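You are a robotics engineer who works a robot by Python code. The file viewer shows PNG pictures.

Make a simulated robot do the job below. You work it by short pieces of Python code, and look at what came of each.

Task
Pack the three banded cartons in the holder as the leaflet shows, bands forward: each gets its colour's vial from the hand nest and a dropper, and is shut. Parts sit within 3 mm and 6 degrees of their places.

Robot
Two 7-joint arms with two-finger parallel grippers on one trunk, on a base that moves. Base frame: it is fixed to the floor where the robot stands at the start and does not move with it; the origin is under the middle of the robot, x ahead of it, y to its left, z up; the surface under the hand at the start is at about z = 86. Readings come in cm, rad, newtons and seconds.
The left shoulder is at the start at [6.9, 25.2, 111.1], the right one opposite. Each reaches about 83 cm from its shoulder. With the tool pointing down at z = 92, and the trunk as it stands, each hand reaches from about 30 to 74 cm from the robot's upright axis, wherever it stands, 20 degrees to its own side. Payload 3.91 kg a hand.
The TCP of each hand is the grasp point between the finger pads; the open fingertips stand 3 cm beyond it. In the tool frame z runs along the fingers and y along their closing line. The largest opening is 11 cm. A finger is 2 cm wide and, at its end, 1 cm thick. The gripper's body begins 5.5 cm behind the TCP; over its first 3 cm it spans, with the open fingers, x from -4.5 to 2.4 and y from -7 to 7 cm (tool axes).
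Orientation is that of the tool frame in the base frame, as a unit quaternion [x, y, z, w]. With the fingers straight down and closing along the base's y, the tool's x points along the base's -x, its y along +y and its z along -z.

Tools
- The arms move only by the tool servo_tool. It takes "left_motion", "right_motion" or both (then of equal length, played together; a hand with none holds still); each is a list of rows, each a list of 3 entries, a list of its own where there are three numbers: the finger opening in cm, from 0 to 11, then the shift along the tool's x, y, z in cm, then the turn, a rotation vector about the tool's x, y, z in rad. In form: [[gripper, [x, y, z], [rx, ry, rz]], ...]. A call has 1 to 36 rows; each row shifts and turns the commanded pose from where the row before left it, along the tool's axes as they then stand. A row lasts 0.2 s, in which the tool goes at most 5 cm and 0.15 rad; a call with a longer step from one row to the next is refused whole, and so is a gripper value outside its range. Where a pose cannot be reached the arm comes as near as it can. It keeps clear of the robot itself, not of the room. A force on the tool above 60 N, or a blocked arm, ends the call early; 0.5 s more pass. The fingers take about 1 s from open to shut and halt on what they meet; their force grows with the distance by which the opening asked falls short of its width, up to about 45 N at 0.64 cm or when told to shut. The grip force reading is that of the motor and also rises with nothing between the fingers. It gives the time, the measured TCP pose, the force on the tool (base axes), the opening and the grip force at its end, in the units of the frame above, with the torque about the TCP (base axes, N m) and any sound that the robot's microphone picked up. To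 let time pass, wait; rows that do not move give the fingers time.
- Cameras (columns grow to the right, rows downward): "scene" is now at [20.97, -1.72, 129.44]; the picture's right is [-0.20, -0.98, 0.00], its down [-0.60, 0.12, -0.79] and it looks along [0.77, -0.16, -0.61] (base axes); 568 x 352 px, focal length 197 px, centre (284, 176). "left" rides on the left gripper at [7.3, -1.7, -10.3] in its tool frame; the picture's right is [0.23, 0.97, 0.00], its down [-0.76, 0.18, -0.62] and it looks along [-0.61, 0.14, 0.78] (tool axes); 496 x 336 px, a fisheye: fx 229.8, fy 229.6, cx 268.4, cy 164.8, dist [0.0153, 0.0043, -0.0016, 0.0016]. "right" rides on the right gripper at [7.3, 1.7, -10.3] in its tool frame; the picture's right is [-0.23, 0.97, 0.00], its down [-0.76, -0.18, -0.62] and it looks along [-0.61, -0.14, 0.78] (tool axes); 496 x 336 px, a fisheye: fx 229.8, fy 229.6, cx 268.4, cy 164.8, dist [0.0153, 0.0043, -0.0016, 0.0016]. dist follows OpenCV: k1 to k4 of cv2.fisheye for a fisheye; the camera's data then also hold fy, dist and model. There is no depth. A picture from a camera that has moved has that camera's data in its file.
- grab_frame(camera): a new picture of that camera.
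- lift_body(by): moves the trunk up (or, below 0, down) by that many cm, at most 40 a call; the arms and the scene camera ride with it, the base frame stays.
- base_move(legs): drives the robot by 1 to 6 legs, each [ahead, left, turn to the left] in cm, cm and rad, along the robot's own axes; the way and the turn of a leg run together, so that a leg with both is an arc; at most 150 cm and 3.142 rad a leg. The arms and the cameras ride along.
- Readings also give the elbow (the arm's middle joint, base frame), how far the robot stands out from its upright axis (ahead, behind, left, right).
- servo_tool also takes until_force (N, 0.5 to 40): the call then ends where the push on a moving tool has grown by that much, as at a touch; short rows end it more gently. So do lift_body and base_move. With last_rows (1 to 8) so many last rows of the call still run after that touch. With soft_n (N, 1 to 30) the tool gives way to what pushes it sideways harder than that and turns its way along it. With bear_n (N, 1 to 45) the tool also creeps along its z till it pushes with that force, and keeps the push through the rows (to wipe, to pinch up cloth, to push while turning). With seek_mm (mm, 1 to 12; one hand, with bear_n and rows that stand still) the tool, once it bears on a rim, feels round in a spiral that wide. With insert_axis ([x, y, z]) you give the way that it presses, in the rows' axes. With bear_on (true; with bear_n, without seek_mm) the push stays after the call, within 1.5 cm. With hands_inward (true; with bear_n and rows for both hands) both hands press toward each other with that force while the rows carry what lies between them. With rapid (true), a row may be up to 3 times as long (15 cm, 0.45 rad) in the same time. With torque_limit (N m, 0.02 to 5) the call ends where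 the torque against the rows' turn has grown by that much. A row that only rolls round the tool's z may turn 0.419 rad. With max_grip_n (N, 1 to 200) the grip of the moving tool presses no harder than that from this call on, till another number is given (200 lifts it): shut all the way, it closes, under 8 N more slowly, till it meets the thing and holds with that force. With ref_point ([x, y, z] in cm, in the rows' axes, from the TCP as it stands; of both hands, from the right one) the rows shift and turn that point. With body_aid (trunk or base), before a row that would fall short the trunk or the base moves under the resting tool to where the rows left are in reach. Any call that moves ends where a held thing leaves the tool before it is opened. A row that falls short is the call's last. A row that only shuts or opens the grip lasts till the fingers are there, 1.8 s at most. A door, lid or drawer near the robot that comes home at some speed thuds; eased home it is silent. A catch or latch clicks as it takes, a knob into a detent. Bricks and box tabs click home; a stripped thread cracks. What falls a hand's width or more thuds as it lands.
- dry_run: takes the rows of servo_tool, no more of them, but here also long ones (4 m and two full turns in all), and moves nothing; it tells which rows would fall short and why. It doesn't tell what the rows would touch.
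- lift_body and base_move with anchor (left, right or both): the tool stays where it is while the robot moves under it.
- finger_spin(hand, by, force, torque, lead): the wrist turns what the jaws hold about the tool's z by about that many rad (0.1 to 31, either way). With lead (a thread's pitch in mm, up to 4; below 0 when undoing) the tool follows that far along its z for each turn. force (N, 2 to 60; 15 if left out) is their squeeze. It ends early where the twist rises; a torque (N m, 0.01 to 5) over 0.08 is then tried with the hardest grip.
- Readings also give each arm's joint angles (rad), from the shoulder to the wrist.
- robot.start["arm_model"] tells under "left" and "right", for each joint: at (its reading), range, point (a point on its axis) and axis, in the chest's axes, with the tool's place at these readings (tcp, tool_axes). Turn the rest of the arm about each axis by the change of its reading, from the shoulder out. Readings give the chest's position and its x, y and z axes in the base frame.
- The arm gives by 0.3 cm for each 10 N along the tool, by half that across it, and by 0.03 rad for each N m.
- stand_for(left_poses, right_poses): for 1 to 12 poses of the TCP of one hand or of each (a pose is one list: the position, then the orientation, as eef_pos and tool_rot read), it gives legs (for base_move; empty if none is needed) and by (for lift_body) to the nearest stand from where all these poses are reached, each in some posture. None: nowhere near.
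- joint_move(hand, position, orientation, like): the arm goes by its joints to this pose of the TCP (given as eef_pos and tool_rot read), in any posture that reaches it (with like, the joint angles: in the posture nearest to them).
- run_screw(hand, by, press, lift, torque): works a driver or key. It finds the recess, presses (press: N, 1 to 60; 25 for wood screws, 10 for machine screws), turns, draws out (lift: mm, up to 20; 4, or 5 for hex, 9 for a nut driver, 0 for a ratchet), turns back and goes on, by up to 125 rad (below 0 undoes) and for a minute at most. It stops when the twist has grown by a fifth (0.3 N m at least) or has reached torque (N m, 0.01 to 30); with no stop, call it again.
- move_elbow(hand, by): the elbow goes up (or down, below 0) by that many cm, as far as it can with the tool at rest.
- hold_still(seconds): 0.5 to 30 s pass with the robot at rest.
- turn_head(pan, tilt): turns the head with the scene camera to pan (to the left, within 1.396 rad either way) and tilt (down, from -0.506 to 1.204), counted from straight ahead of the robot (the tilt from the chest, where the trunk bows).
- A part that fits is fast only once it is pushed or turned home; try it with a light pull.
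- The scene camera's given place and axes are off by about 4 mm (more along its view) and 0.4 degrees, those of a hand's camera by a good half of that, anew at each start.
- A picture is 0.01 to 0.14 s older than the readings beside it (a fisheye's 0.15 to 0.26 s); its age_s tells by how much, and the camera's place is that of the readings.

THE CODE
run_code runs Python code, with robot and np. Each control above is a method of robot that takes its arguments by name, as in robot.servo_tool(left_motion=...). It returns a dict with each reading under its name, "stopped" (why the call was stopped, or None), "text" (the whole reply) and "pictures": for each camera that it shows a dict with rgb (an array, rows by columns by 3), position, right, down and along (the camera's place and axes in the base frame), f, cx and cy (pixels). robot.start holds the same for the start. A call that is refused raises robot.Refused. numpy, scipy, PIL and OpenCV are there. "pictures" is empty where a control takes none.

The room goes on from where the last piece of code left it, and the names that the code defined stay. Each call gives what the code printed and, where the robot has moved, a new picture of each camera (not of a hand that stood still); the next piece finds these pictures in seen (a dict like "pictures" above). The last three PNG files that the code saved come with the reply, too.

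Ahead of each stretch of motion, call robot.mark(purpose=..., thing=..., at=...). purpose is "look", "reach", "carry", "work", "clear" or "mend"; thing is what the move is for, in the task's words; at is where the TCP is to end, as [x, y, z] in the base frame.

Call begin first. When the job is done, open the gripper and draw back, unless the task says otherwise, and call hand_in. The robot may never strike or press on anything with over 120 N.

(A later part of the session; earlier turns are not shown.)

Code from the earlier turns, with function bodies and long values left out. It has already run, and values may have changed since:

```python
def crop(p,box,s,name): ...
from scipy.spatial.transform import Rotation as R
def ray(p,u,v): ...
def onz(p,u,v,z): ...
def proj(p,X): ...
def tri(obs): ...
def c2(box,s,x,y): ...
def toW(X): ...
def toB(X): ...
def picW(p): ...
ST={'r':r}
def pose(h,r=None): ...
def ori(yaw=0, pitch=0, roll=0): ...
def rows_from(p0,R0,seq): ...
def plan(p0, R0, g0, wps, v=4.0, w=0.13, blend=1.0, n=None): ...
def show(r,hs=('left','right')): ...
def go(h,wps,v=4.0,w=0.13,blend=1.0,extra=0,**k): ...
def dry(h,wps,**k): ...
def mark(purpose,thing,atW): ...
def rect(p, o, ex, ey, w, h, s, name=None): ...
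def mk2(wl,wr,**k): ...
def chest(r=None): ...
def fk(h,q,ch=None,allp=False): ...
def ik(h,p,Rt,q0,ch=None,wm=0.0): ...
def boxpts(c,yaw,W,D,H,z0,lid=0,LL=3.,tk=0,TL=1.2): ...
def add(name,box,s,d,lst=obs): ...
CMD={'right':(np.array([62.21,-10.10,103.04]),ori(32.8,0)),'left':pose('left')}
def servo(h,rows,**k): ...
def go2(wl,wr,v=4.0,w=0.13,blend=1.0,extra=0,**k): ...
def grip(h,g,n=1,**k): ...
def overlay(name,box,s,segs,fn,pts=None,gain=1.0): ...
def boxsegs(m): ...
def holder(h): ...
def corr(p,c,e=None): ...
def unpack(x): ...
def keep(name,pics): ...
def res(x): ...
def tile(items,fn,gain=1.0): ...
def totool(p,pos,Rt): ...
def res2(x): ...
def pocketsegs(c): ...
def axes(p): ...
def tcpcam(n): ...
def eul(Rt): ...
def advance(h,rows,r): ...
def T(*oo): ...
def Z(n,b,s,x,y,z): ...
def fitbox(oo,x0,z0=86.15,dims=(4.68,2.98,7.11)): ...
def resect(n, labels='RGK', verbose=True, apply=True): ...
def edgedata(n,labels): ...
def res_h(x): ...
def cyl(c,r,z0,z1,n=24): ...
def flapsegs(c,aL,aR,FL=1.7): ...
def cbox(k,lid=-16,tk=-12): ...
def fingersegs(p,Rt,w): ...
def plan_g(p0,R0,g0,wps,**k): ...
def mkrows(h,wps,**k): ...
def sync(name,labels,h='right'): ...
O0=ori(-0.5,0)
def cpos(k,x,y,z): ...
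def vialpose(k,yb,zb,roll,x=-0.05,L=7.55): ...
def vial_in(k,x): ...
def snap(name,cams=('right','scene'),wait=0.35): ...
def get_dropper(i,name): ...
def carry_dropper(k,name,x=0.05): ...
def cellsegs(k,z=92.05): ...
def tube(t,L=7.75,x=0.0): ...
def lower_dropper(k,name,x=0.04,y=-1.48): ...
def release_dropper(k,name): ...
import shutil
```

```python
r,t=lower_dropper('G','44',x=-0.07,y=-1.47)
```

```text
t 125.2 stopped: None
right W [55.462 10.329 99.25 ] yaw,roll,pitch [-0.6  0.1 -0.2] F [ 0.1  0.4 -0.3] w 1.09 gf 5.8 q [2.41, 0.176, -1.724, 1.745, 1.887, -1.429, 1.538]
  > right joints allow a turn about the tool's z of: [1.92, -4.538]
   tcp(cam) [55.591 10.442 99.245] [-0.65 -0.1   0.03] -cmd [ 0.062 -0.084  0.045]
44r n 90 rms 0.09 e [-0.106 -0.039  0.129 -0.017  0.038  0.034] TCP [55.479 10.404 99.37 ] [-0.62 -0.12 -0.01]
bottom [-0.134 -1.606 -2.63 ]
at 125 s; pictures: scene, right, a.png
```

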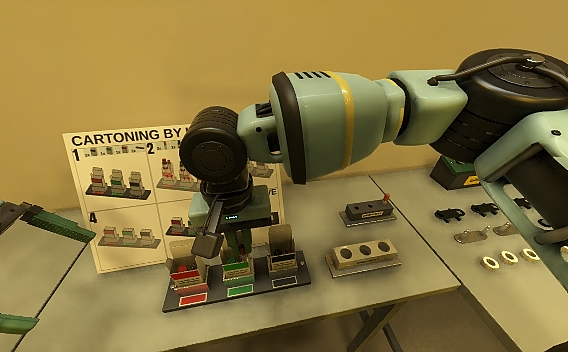

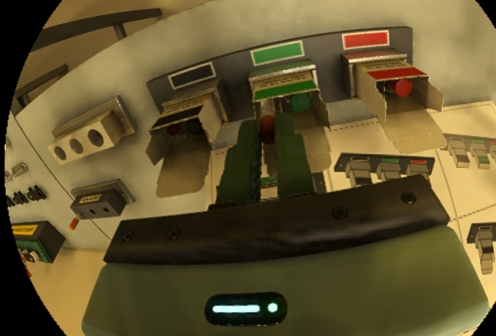

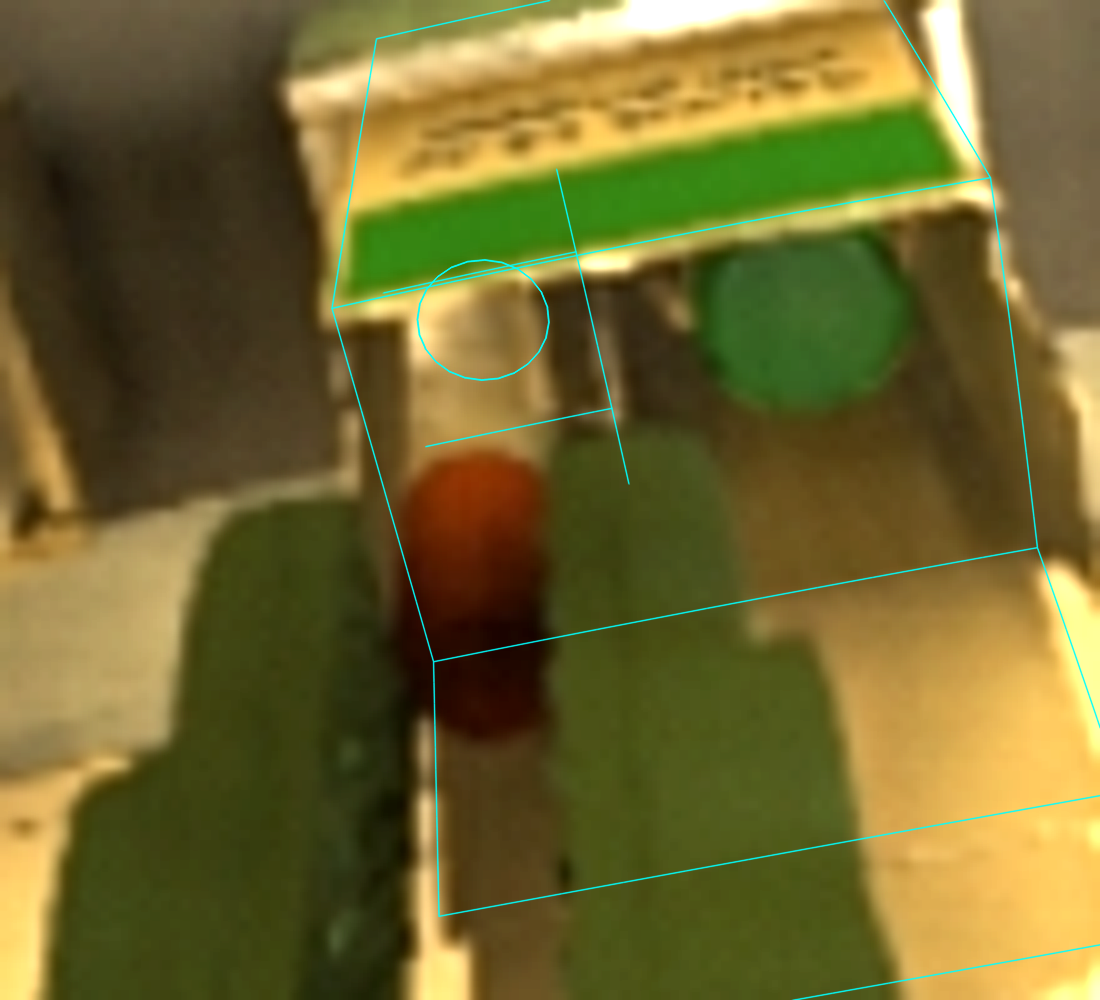

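```python
CMD['right']=(CMD['right'][0]-[0,0,0.12],CMD['right'][1])
t=release_dropper('G','45')
```

```text
t 126.3 stopped: None
right W [55.443 10.323 99.23 ] yaw,roll,pitch [-0.6  0.1 -0.2] F [-0.4  0.3 -0.1] w 1.45 gf 0.1 q [2.41, 0.176, -1.724, 1.745, 1.887, -1.429, 1.538]
  > right joints allow a turn about the tool's z of: [1.92, -4.538]
   tcp(cam) [55.57  10.445 99.226] [-0.64 -0.11  0.03] -cmd [ 0.09   0.041 -0.024]
t 127.4 stopped: None
right W [ 55.574  10.51  101.67 ] yaw,roll,pitch [-0.6  0.1 -0.2] F [-0.1 -0.4 -0.1] w 2.83 gf 0.0 q [2.459, 0.173, -1.707, 1.721, 1.939, -1.454, 1.517]
  > right joints allow a turn about the tool's z of: [1.745, -4.538]
   tcp(cam) [ 55.546  10.619 101.631] [-0.75 -0.08 -0.  ] -cmd [-0.053  0.124  0.131]
45r n 90 rms 0.08 e [ 0.013 -0.109 -0.096 -0.067  0.002  0.125] TCP [ 55.563  10.514 101.537] [-0.63 -0.15 -0.  ]
at 127 s; pictures: scene, right, a.png
```

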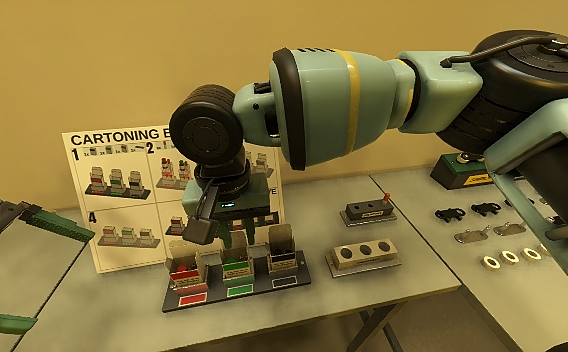

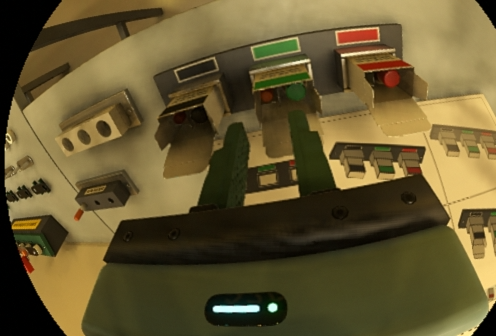

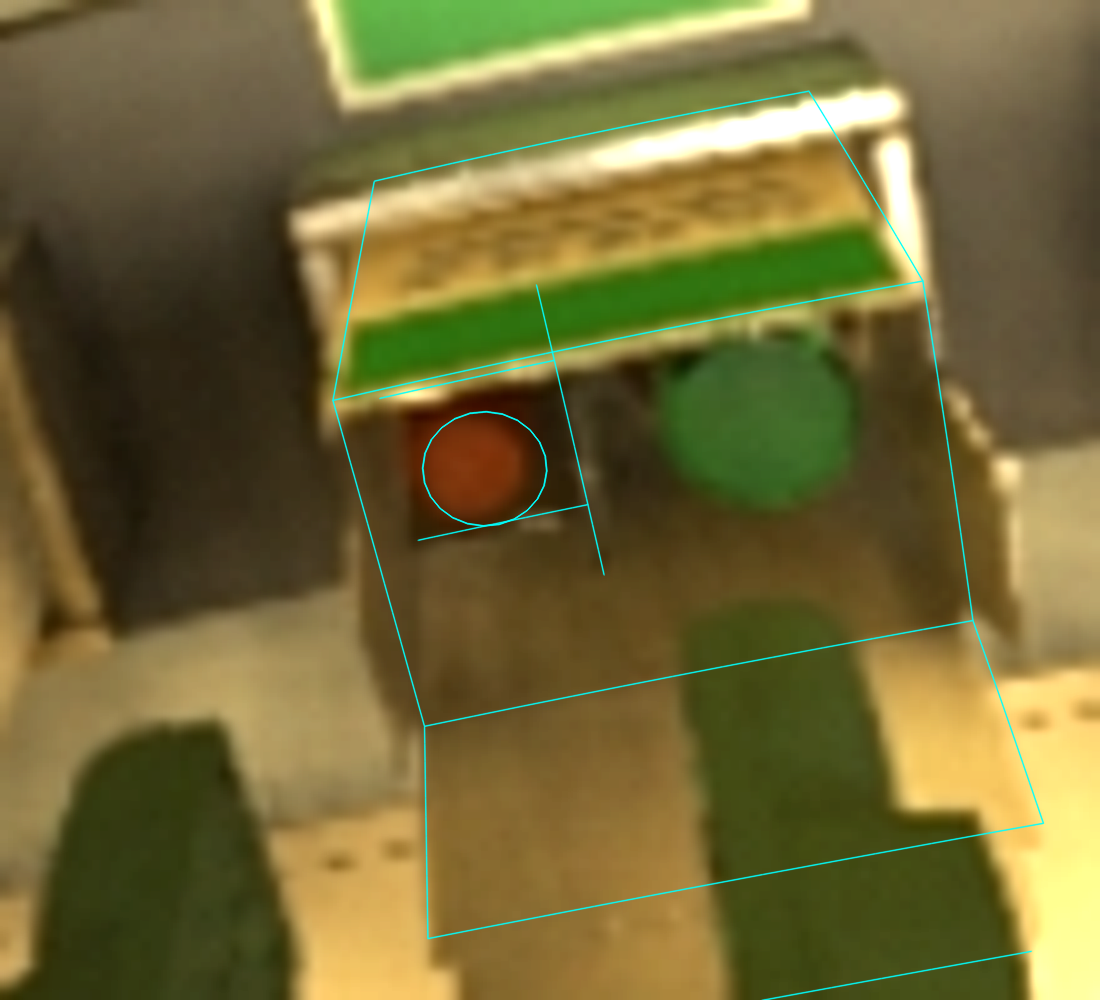

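```python
get_dropper(3,'46')
shutil.copy('a.png','c.png')
if 1.0<ST['r']['right_gripper_width']<1.3:
    t=carry_dropper('R','47',x=-0.15)
    b=t[0]+t[1].apply([0.0,0,7.75]);print('bottom',b-cpos('R',0,0,94.25))
    overlay('47r',(220,50,330,160),10,boxsegs(cbox('R',-8,-8))+cellsegs('R')+cyl(b,0.55,b[2],b[2]),'a.png',gain=1.6)
```

```text
t 130.6 stopped: None
right W [ 66.526 -27.635  95.29 ] yaw,roll,pitch [-0.2  0.3  0.2] F [0.3 0.7 0.2] w 2.83 gf 0.1 q [2.361, 0.995, -1.864, 1.649, 1.723, -1.501, 0.637]
  > right joints allow a turn about the tool's z of: [2.269, -3.665]
   tcp(cam) [ 66.498 -27.653  95.274] [-0.26  0.32  0.28] -cmd [ 0.212 -0.041 -0.306]
t 132.2 stopped: None
right W [ 66.517 -27.638  95.29 ] yaw,roll,pitch [-0.2  0.3  0.2] F [-0.5  0.3 -0.1] w 1.11 gf 10.3 q [2.361, 0.995, -1.864, 1.649, 1.723, -1.501, 0.637]
  > right joints allow a turn about the tool's z of: [2.269, -3.665]
   tcp(cam) [ 66.5   -27.653  95.276] [-0.27  0.32  0.29] -cmd [ 0.214 -0.042 -0.304]
top in hand [0.231 0.023 1.799]
t 136.5 stopped: None
right W [ 55.499  19.641 103.82 ] yaw,roll,pitch [-0.3  0.1 -0.4] F [-0.8  0.2 -0.1] w 1.11 gf 9.6 q [2.491, -0.101, -1.681, 1.405, 2.009, -1.499, 1.478]
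  > right joints allow a turn about the tool's z of: [1.745, -4.538]
   tcp(cam) [ 55.53   19.535 103.821] [-0.22 -0.07 -0.31] -cmd [0.007 0.037 0.121]
47r n 90 rms 0.08 e [-0.013  0.042 -0.008  0.014  0.011 -0.013] TCP [ 55.515  19.578 103.812] [-0.24 -0.06 -0.32]
bottom [-0.215 -1.427  1.812]
at 137 s; pictures: scene, right, c.png, a.png
```

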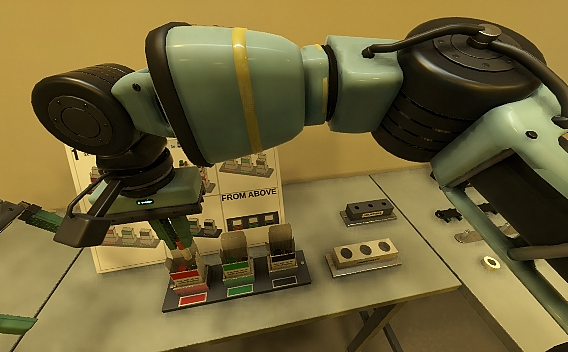

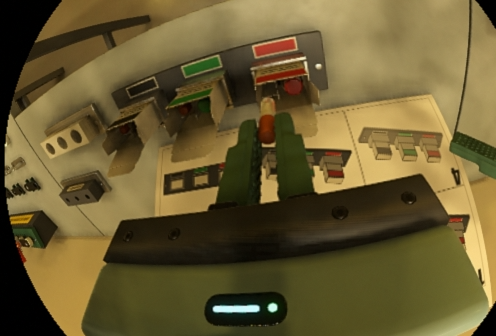

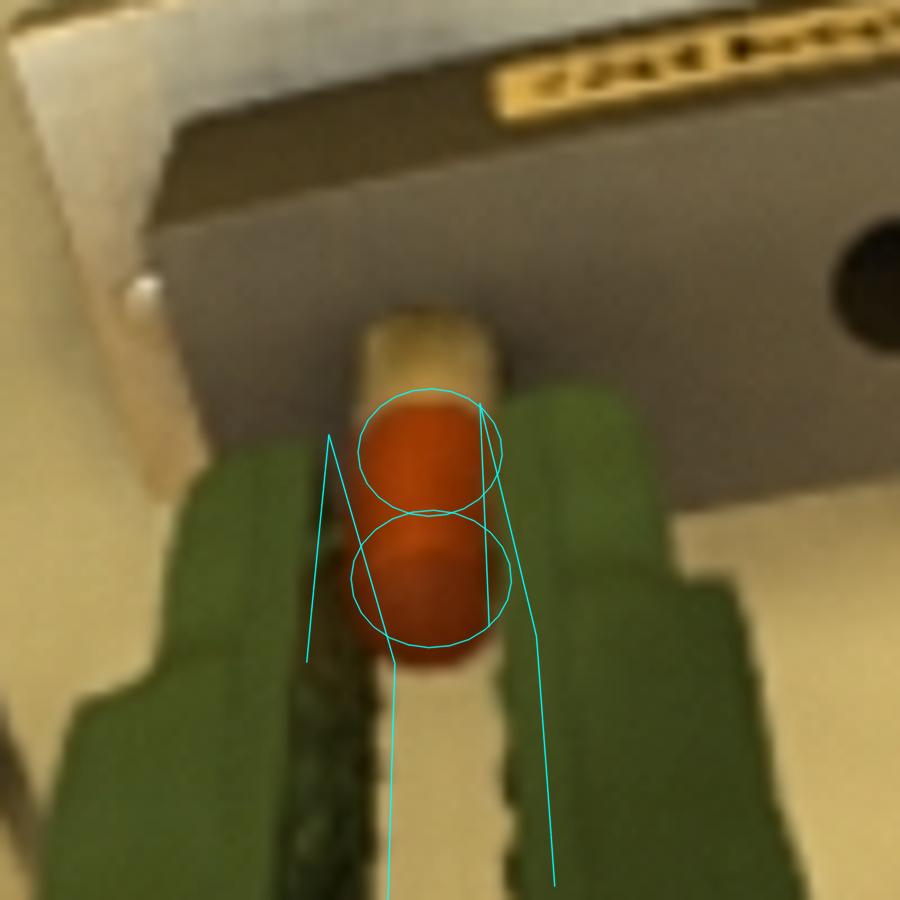

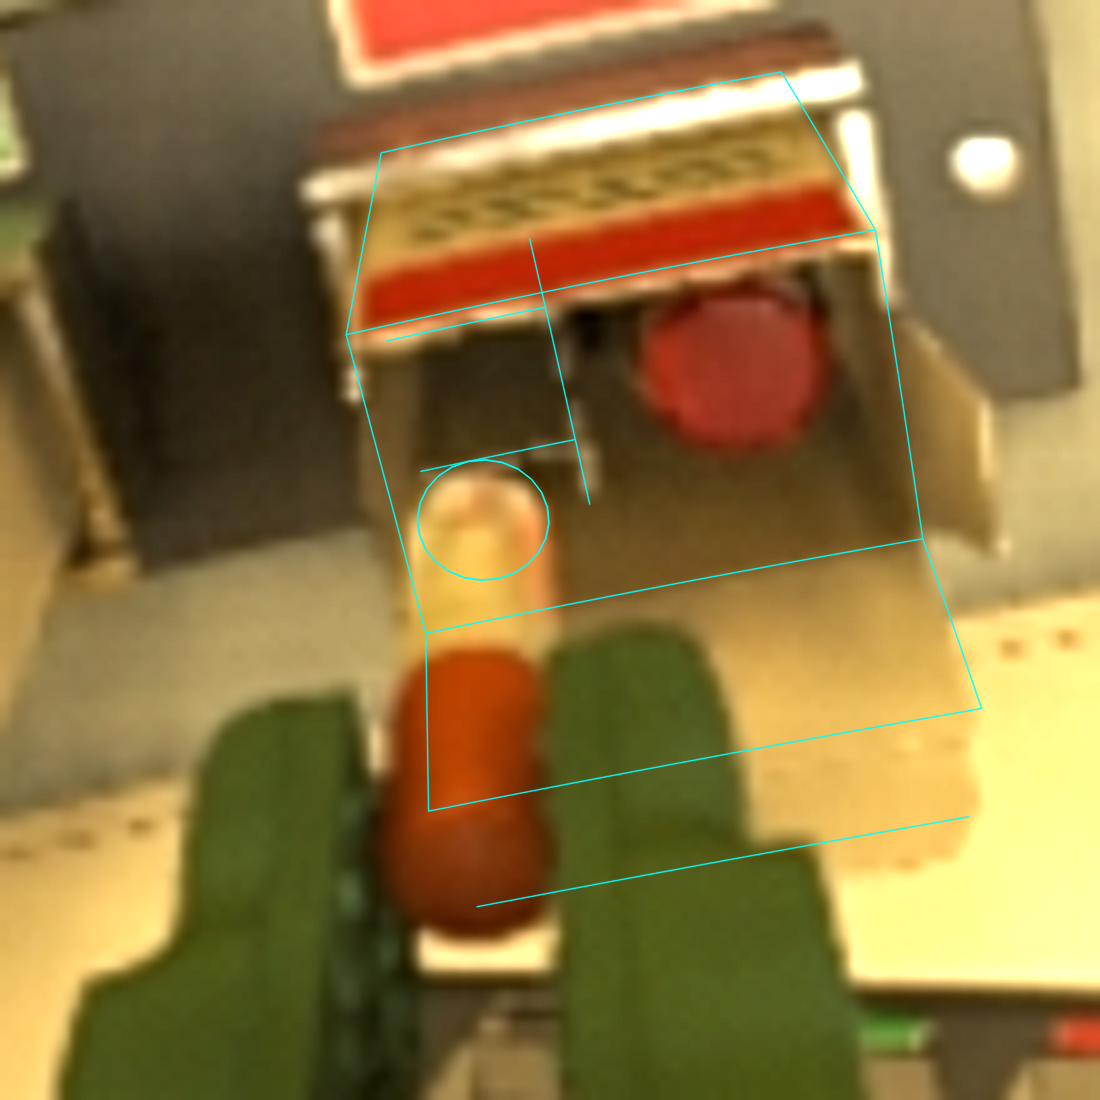

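```python
k='R'
r=go('right',[(cpos(k,0.21,-1.42,101.5),O0,0,1.2),(cpos(k,0.21,-1.42,99.08),O0,0,0.7)],blend=0.6,until_force=2.5,extra=2)
t=sync('48','KGR');b=t[0]+t[1].apply([0.15,-0.03,7.28]);print('bottom',b-cpos(k,0,0,94.25))
overlay('48r',(220,70,330,170),10,boxsegs(cbox(k,-8,-8))+cellsegs(k)+cyl(b,0.55,b[2],b[2]),'a.png',gain=1.8)
```

```text
t 139.3 stopped: stopped in row 9 (right hand): the force on the tool changed by as much as was asked; the commanded pose now lies on the row's line, as far along as the tool got
right W [56.046 19.599 99.16 ] yaw,roll,pitch [-0.8 -0.1  0. ] F [-1.5 -0.5 -0.4] w 1.11 gf 9.6 q [2.424, -0.108, -1.747, 1.436, 1.946, -1.419, 1.503]
  > right joints allow a turn about the tool's z of: [1.571, -4.538]
  > stopped in row 9 (right hand): the force on the tool changed by as much as was asked; the commanded pose now lies on the row's line, as far along as the tool got
   tcp(cam) [56.067 19.631 99.152] [-0.71 -0.12  0.31] -cmd [0. 0. 0.]
48r n 90 rms 0.08 e [-0.118 -0.044  0.    -0.04   0.05   0.008] TCP [55.941 19.582 99.147] [-0.7  -0.16  0.26]
bottom [ 0.137 -1.463 -2.383]
at 139 s; pictures: scene, right, a.png
```

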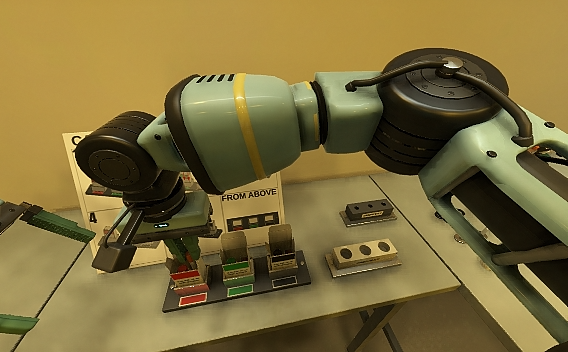

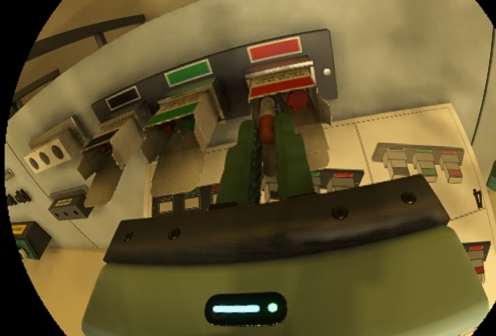

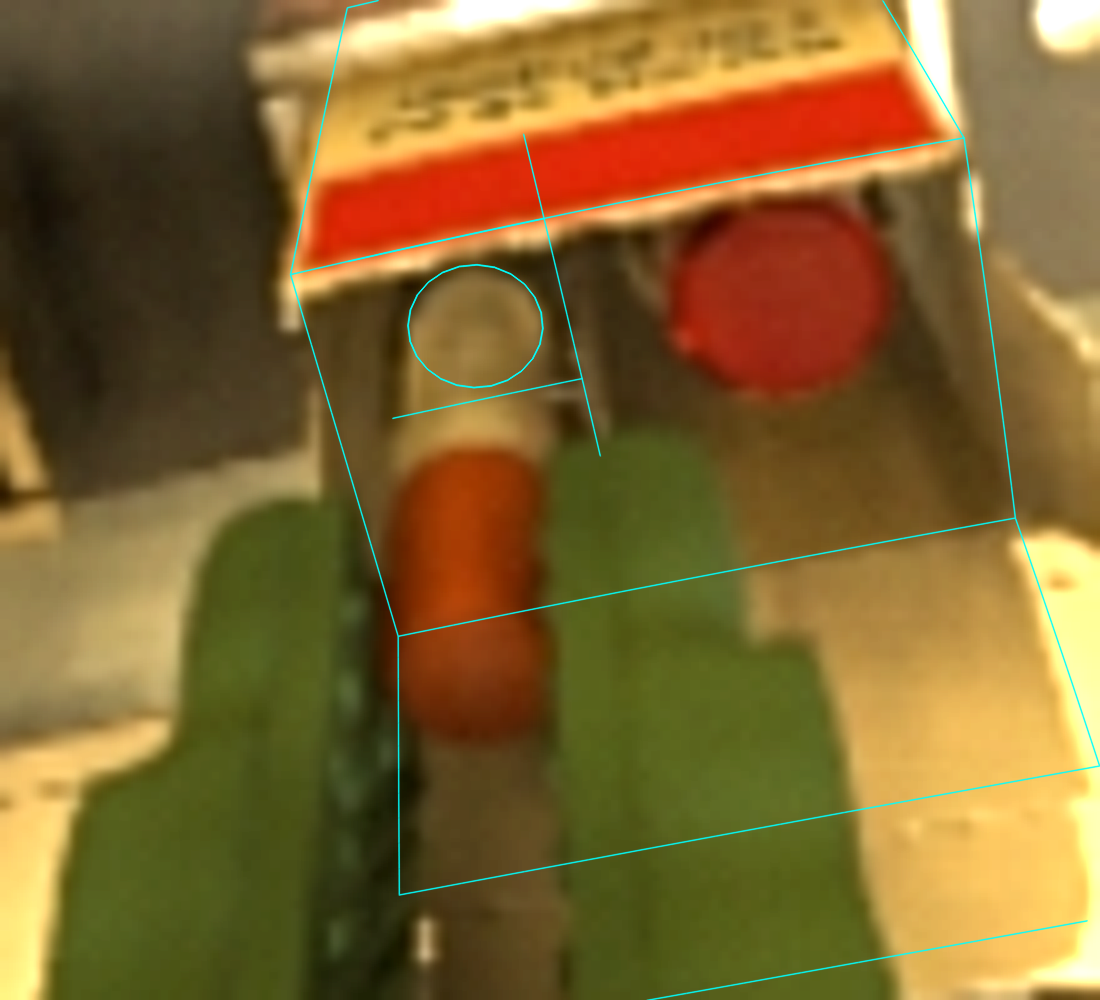

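```python
mark('clear','a dropper',cpos('R',0,-0.5,101))
r=grip('right',1.5)
r=go('right',[(cpos('R',0.1,-1.4,100.2),O0,1.5),(cpos('R',-0.1,0,101),O0,7.6)],v=1.5,extra=2)
t=sync('49','KGR');snap('49',('left','scene'))
overlay('49r',(200,50,330,170),9,boxsegs(cbox('R',-8,-8))+cellsegs('R')+cyl(cpos('R',0,-1.5,0),0.55,92.5,92.5),'a.png',gain=1.4)
tile([('49l',(215,70,325,200),8)],'b.png',1.0)
tile([('49s',(155,215,315,315),7)],'c.png',1.2)
```

```text
t 139.8 stopped: None
right W [56.049 19.59  99.17 ] yaw,roll,pitch [-0.9 -0.1  0. ] F [-0.1 -0.4 -0.2] w 1.51 gf 0.0 q [2.424, -0.108, -1.747, 1.436, 1.946, -1.419, 1.503]
  > right joints allow a turn about the tool's z of: [1.571, -4.538]
   tcp(cam) [56.07  19.619 99.152] [-0.71 -0.13  0.31] -cmd [0.129 0.038 0.005]
t 140.9 stopped: None
right W [ 55.672  20.918 101.12 ] yaw,roll,pitch [-0.3 -0.1 -0.1] F [ 1.5 -0.4  0. ] w 7.61 gf 0.1 q [2.442, -0.147, -1.714, 1.384, 1.967, -1.456, 1.491]
  > right joints allow a turn about the tool's z of: [0.873, -4.538]
   tcp(cam) [ 55.529  20.978 100.998] [-0.27 -0.08  0.13] -cmd [-0.057 -0.02  -0.002]
49r n 90 rms 0.08 e [ 0.009  0.003 -0.052  0.004  0.001  0.019] TCP [ 55.539  20.984 100.945] [-0.25 -0.08  0.13]
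at 141 s; pictures: scene, right, a.png, b.png, c.png
```

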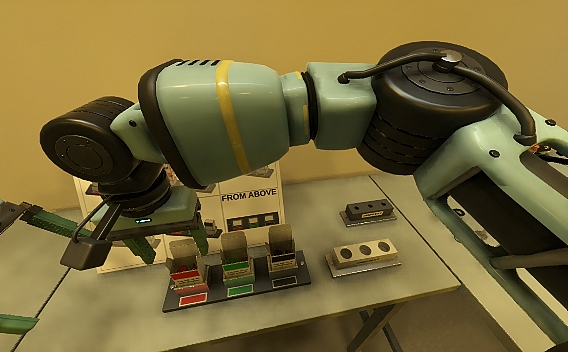

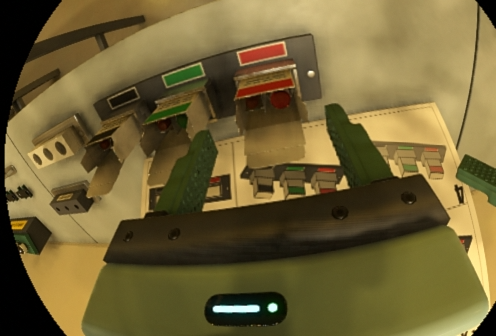

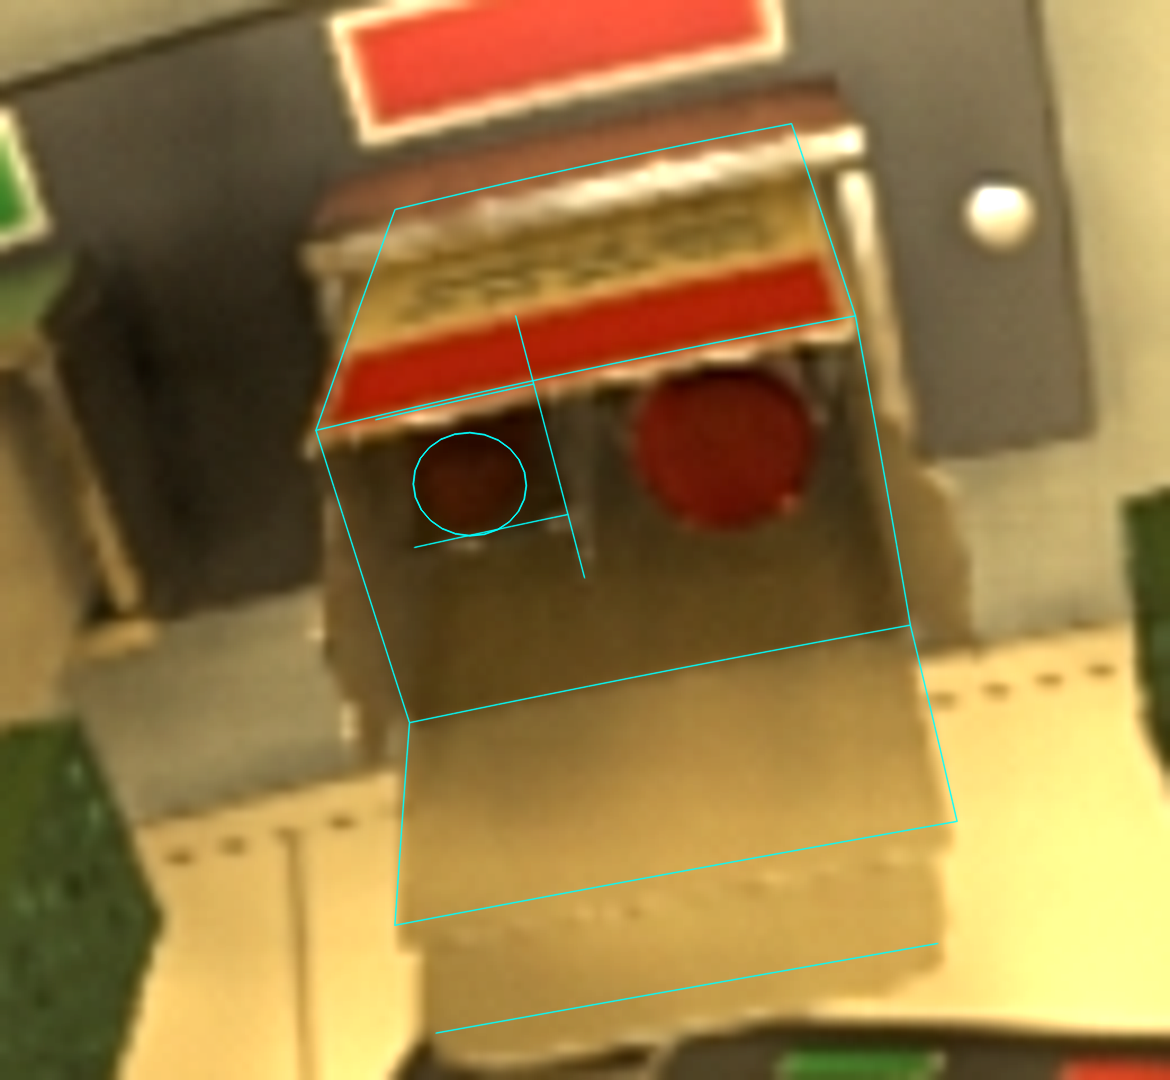

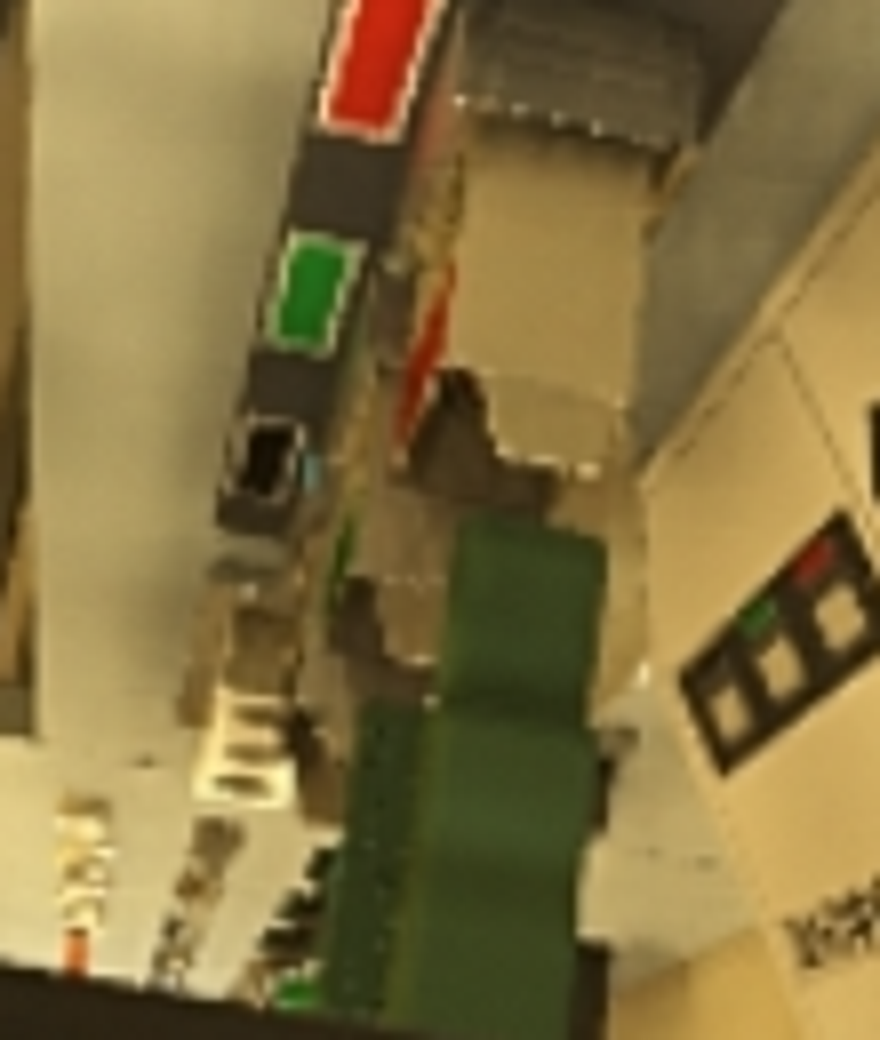

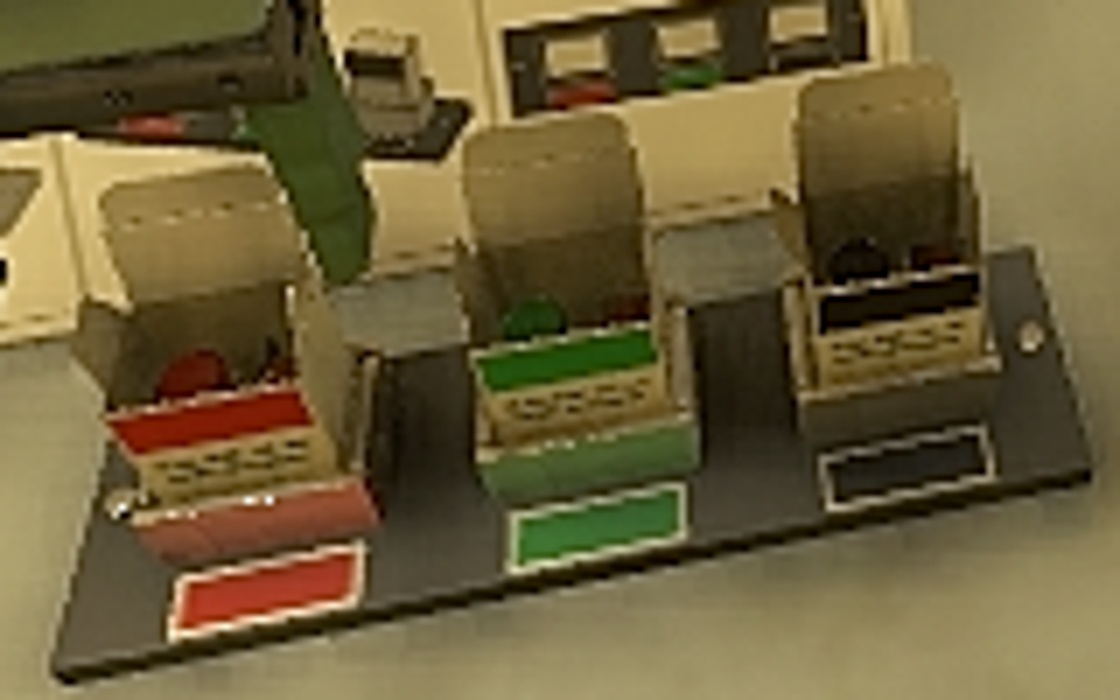

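```python
tile([('44r',(335,45,465,165),9)],'a.png',1.3)
tile([('48r',(130,65,240,205),8)],'b.png',1.3)
tile([('40r',(335,40,465,165),9)],'c.png',1.3)
```

```text
at 141 s; pictures: a.png, b.png, c.png
```

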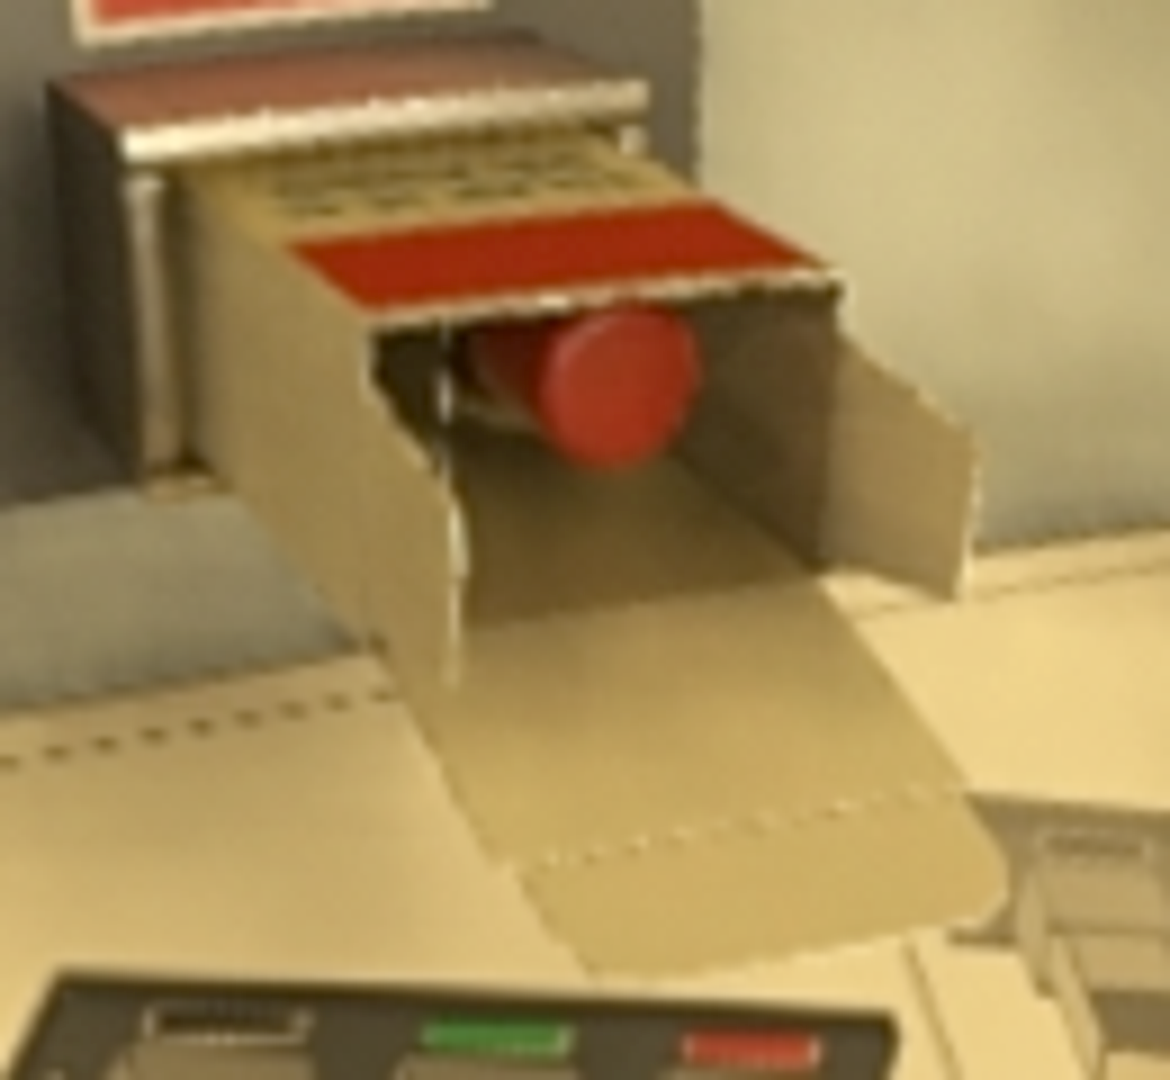

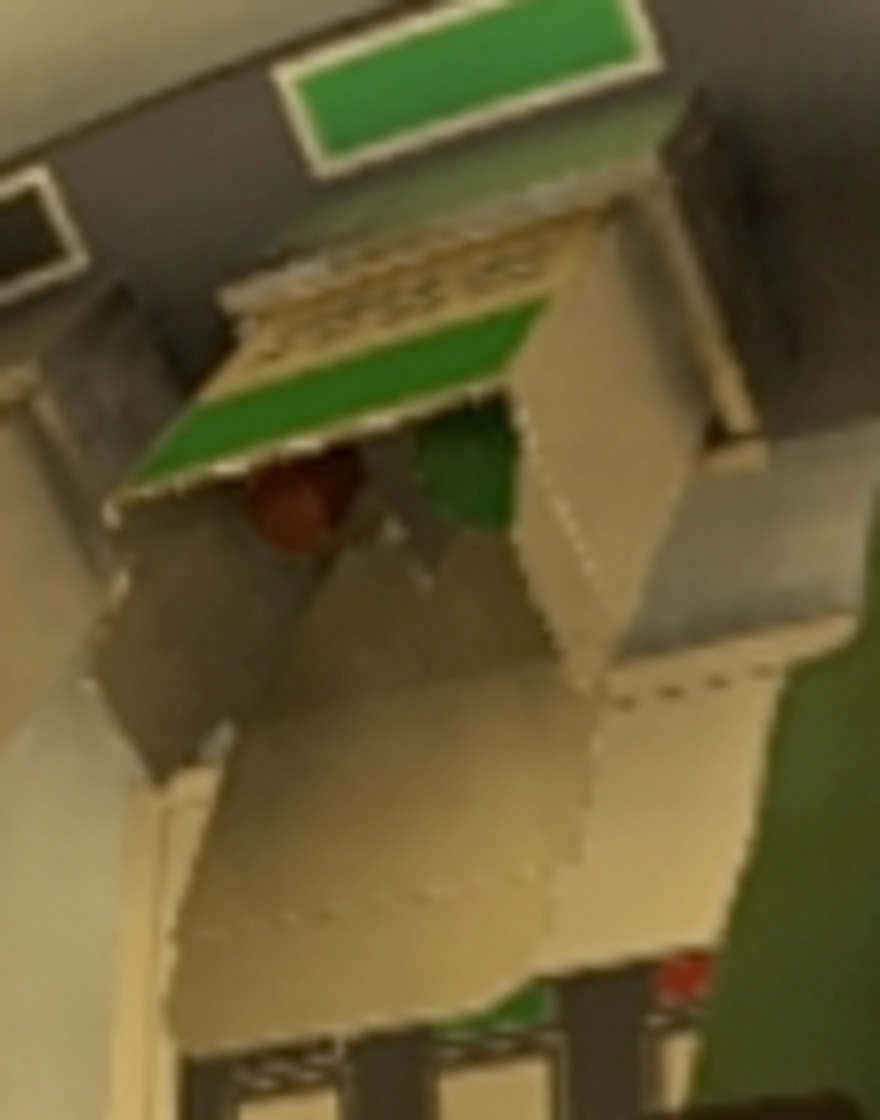

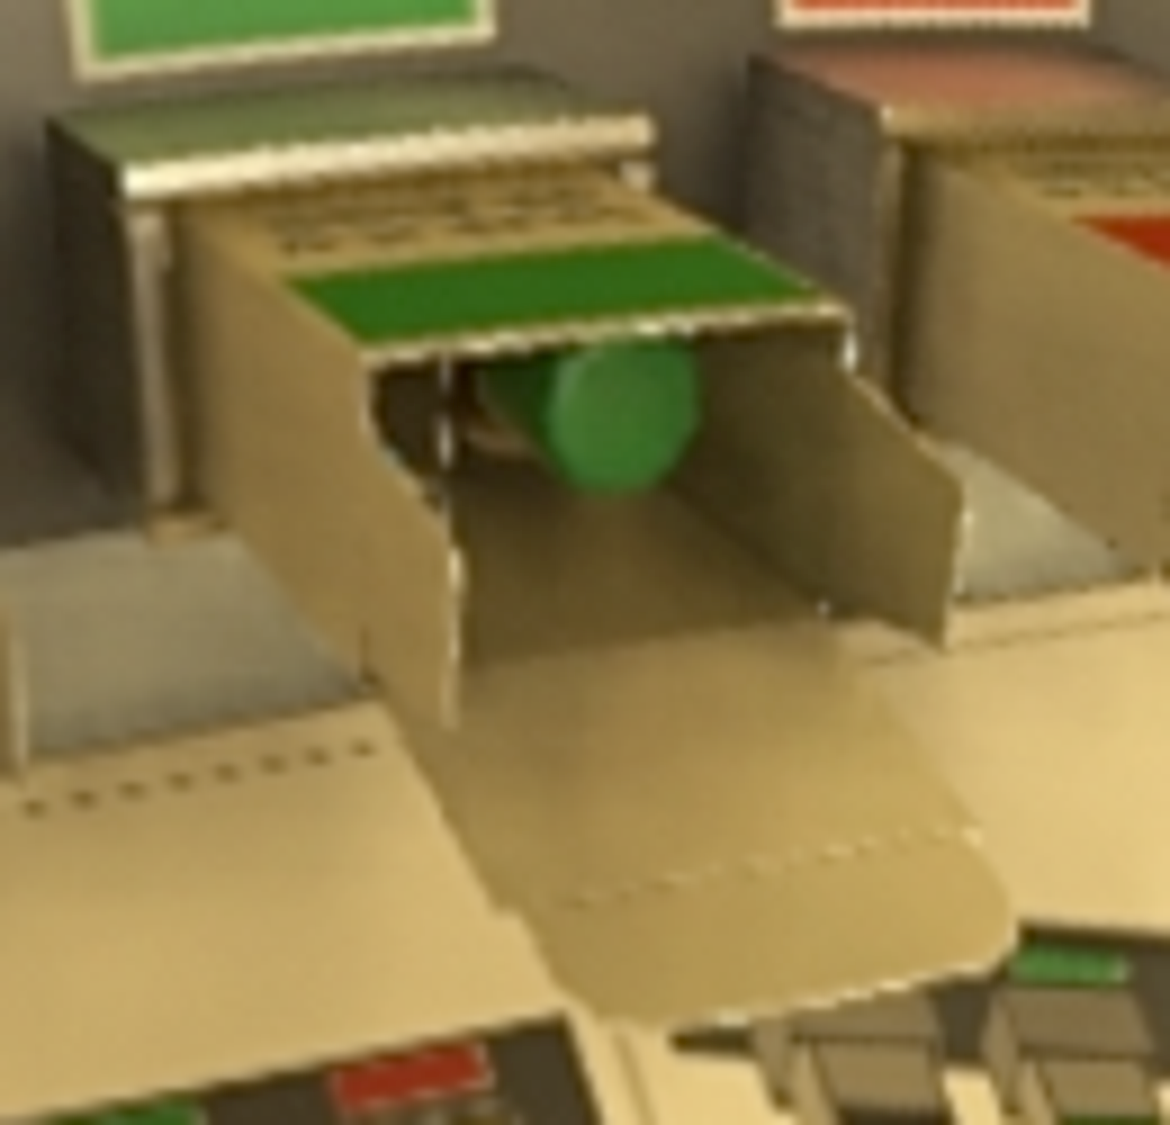

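```python
def rel(k,X): return R.from_euler('z',0.48,degrees=True).apply(X-cpos(k,0,0,94.25))
A=('44r',(335,45),9);B=('49r',(200,50),9)
for nm,a,b in [('FTR',(366,322),(312,440)),('FTL',(842,275),(857,325)),('BTL',(820,575),(908,632)),('CR',(497,872),(398,945)),('CL',(972,788),(953,843)),('TR',(600,982),(470,1065)),('TL',(975,920),(915,985)),('LflapB',(962,600),(978,650)),('LflapF',(978,430),(958,490)),('RflapB',(455,690),(365,775)),('RflapF',(460,510),(318,635)),('cap',(622,388),(724,445))]:
    X,e=T((*A,*a),(*B,*b));print('R',nm,rel('R',X),e)
A=('40r',(335,40),9);B=('48r',(130,65),8)
for nm,a,b in [('FTR',(365,356),(110,502)),('FTL',(848,310),(510,383)),('BTL',(830,615),(608,665)),('BTR',(370,680),(235,735)),('CR',(497,912),(172,937)),('CL',(980,830),(575,868)),('TR',(612,1025),(190,1058)),('TL',(985,965),(490,1008)),('LflapB',(945,647),(585,690)),('LflapF',(965,485),(515,550)),('RflapB',(452,728),(158,785)),('RflapF',(458,555),(88,665))]:
    X,e=T((*A,*a),(*B,*b));print('G',nm,rel('G',X),e)
```

```text
R FTR [-1.493 -2.396  0.175] [array([-0. , -0.1]), array([0. , 0.1])]
R FTL [-1.441  2.379  0.062] [array([-0. , -0.2]), array([0. , 0.2])]
R BTL [1.443 2.343 0.238] [array([0. , 0.3]), array([-0. , -0.3])]
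R CR [ 2.038 -2.368  2.936] [array([-0. , -0.3]), array([0. , 0.3])]
R CL [2.025 2.313 2.964] [array([-0. , -0.3]), array([0. , 0.3])]
R TR [ 2.591 -1.84   3.907] [array([0.1, 0.6]), array([-0.1, -0.6])]
R TL [2.611 1.8   3.952] [array([-0. , -0.2]), array([0. , 0.2])]
R LflapB [0.944 2.83  1.776] [array([-0. , -0.1]), array([0. , 0.1])]
R LflapF [-0.514  2.879  1.614] [array([0.1, 0.6]), array([-0.1, -0.6])]
R RflapB [ 0.893 -2.407  2.026] [array([-0. , -0.4]), array([0. , 0.4])]
R RflapF [-0.551 -2.396  1.996] [array([0.1, 0.7]), array([-0.1, -0.7])]
R cap [ 0.068  0.999 -1.478] [array([-0. , -0.4]), array([0.1, 0.4])]
G FTR [-1.496 -2.419  0.108] [array([-0. , -0.2]), array([0. , 0.1])]
G FTL [-1.456  2.325  0.083] [array([-0. , -0.1]), array([0. , 0.1])]
G BTL [1.428 2.248 0.421] [array([0.2, 1.2]), array([-0.3, -1.3])]
G BTR [ 1.444 -2.413  0.191] [array([0.1, 0.3]), array([-0.1, -0.3])]
G CR [ 2.051 -2.4    2.857] [array([-0. , -0.3]), array([0. , 0.2])]
G CL [2.047 2.281 2.956] [array([-0., -0.]), array([0., 0.])]
G TR [ 2.471 -1.909  4.081] [array([0.2, 1.2]), array([-0.2, -1. ])]
G TL [2.434 1.557 4.192] [array([0. , 0.1]), array([-0. , -0.1])]
G LflapB [0.991 2.54  1.742] [array([-0. , -0.1]), array([0. , 0.1])]
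G LflapF [-0.532  2.493  1.741] [array([-0.1, -0.5]), array([0.1, 0.5])]
G RflapB [ 0.968 -2.391  1.795] [array([-0.1, -0.7]), array([0.1, 0.6])]
G RflapF [-0.518 -2.381  1.767] [array([-0.1, -0.9]), array([0.2, 0.8])]
at 141 s; pictures: none, as the robot has not moved
```

```python
def tip(k,x,h,y=0): return cpos(k,x,y,94.25+h+3.0)
mark('work',"the red carton's dust flaps",tip('R',0,-0.65))
r=go('right',[(tip('R',0,0.7),O0,7.2)],v=1.5,blend=0.6)
r=grip('right',0,max_grip_n=8)
t=sync('50','KGR');snap('50',('left',))
tile([('50r',(200,70,340,190),8)],'a.png',1.4)
tile([('50l',(235,80,325,170),10)],'b.png',1.2)
```

```text
t 141.9 stopped: None
right W [55.774 21.064 98.12 ] yaw,roll,pitch [-0.9  0.1 -0.4] F [0.9 0.4 0. ] w 7.21 gf 0.0 q [2.391, -0.15, -1.745, 1.393, 1.929, -1.417, 1.506]
  > right joints allow a turn about the tool's z of: [0.698, -4.538]
   tcp(cam) [55.78  20.934 98.124] [-0.92  0.1  -0.33] -cmd [ 0.094 -0.062  0.174]
t 146.7 stopped: None
right W [55.767 21.052 98.13 ] yaw,roll,pitch [-0.9  0.1 -0.4] F [-0.2 -1.  -0.4] w 0.01 gf 5.5 q [2.391, -0.15, -1.745, 1.393, 1.929, -1.417, 1.508]
  > right joints allow a turn about the tool's z of: [0.698, -4.538]
   tcp(cam) [55.784 20.931 98.137] [-0.94  0.1  -0.3 ] -cmd [ 0.098 -0.066  0.187]
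50r n 90 rms 0.08 e [-0.037  0.035 -0.09   0.008  0.028  0.161] TCP [55.748 20.987 98.043] [-0.78  0.11 -0.33]
at 147 s; pictures: scene, right, a.png, b.png
```

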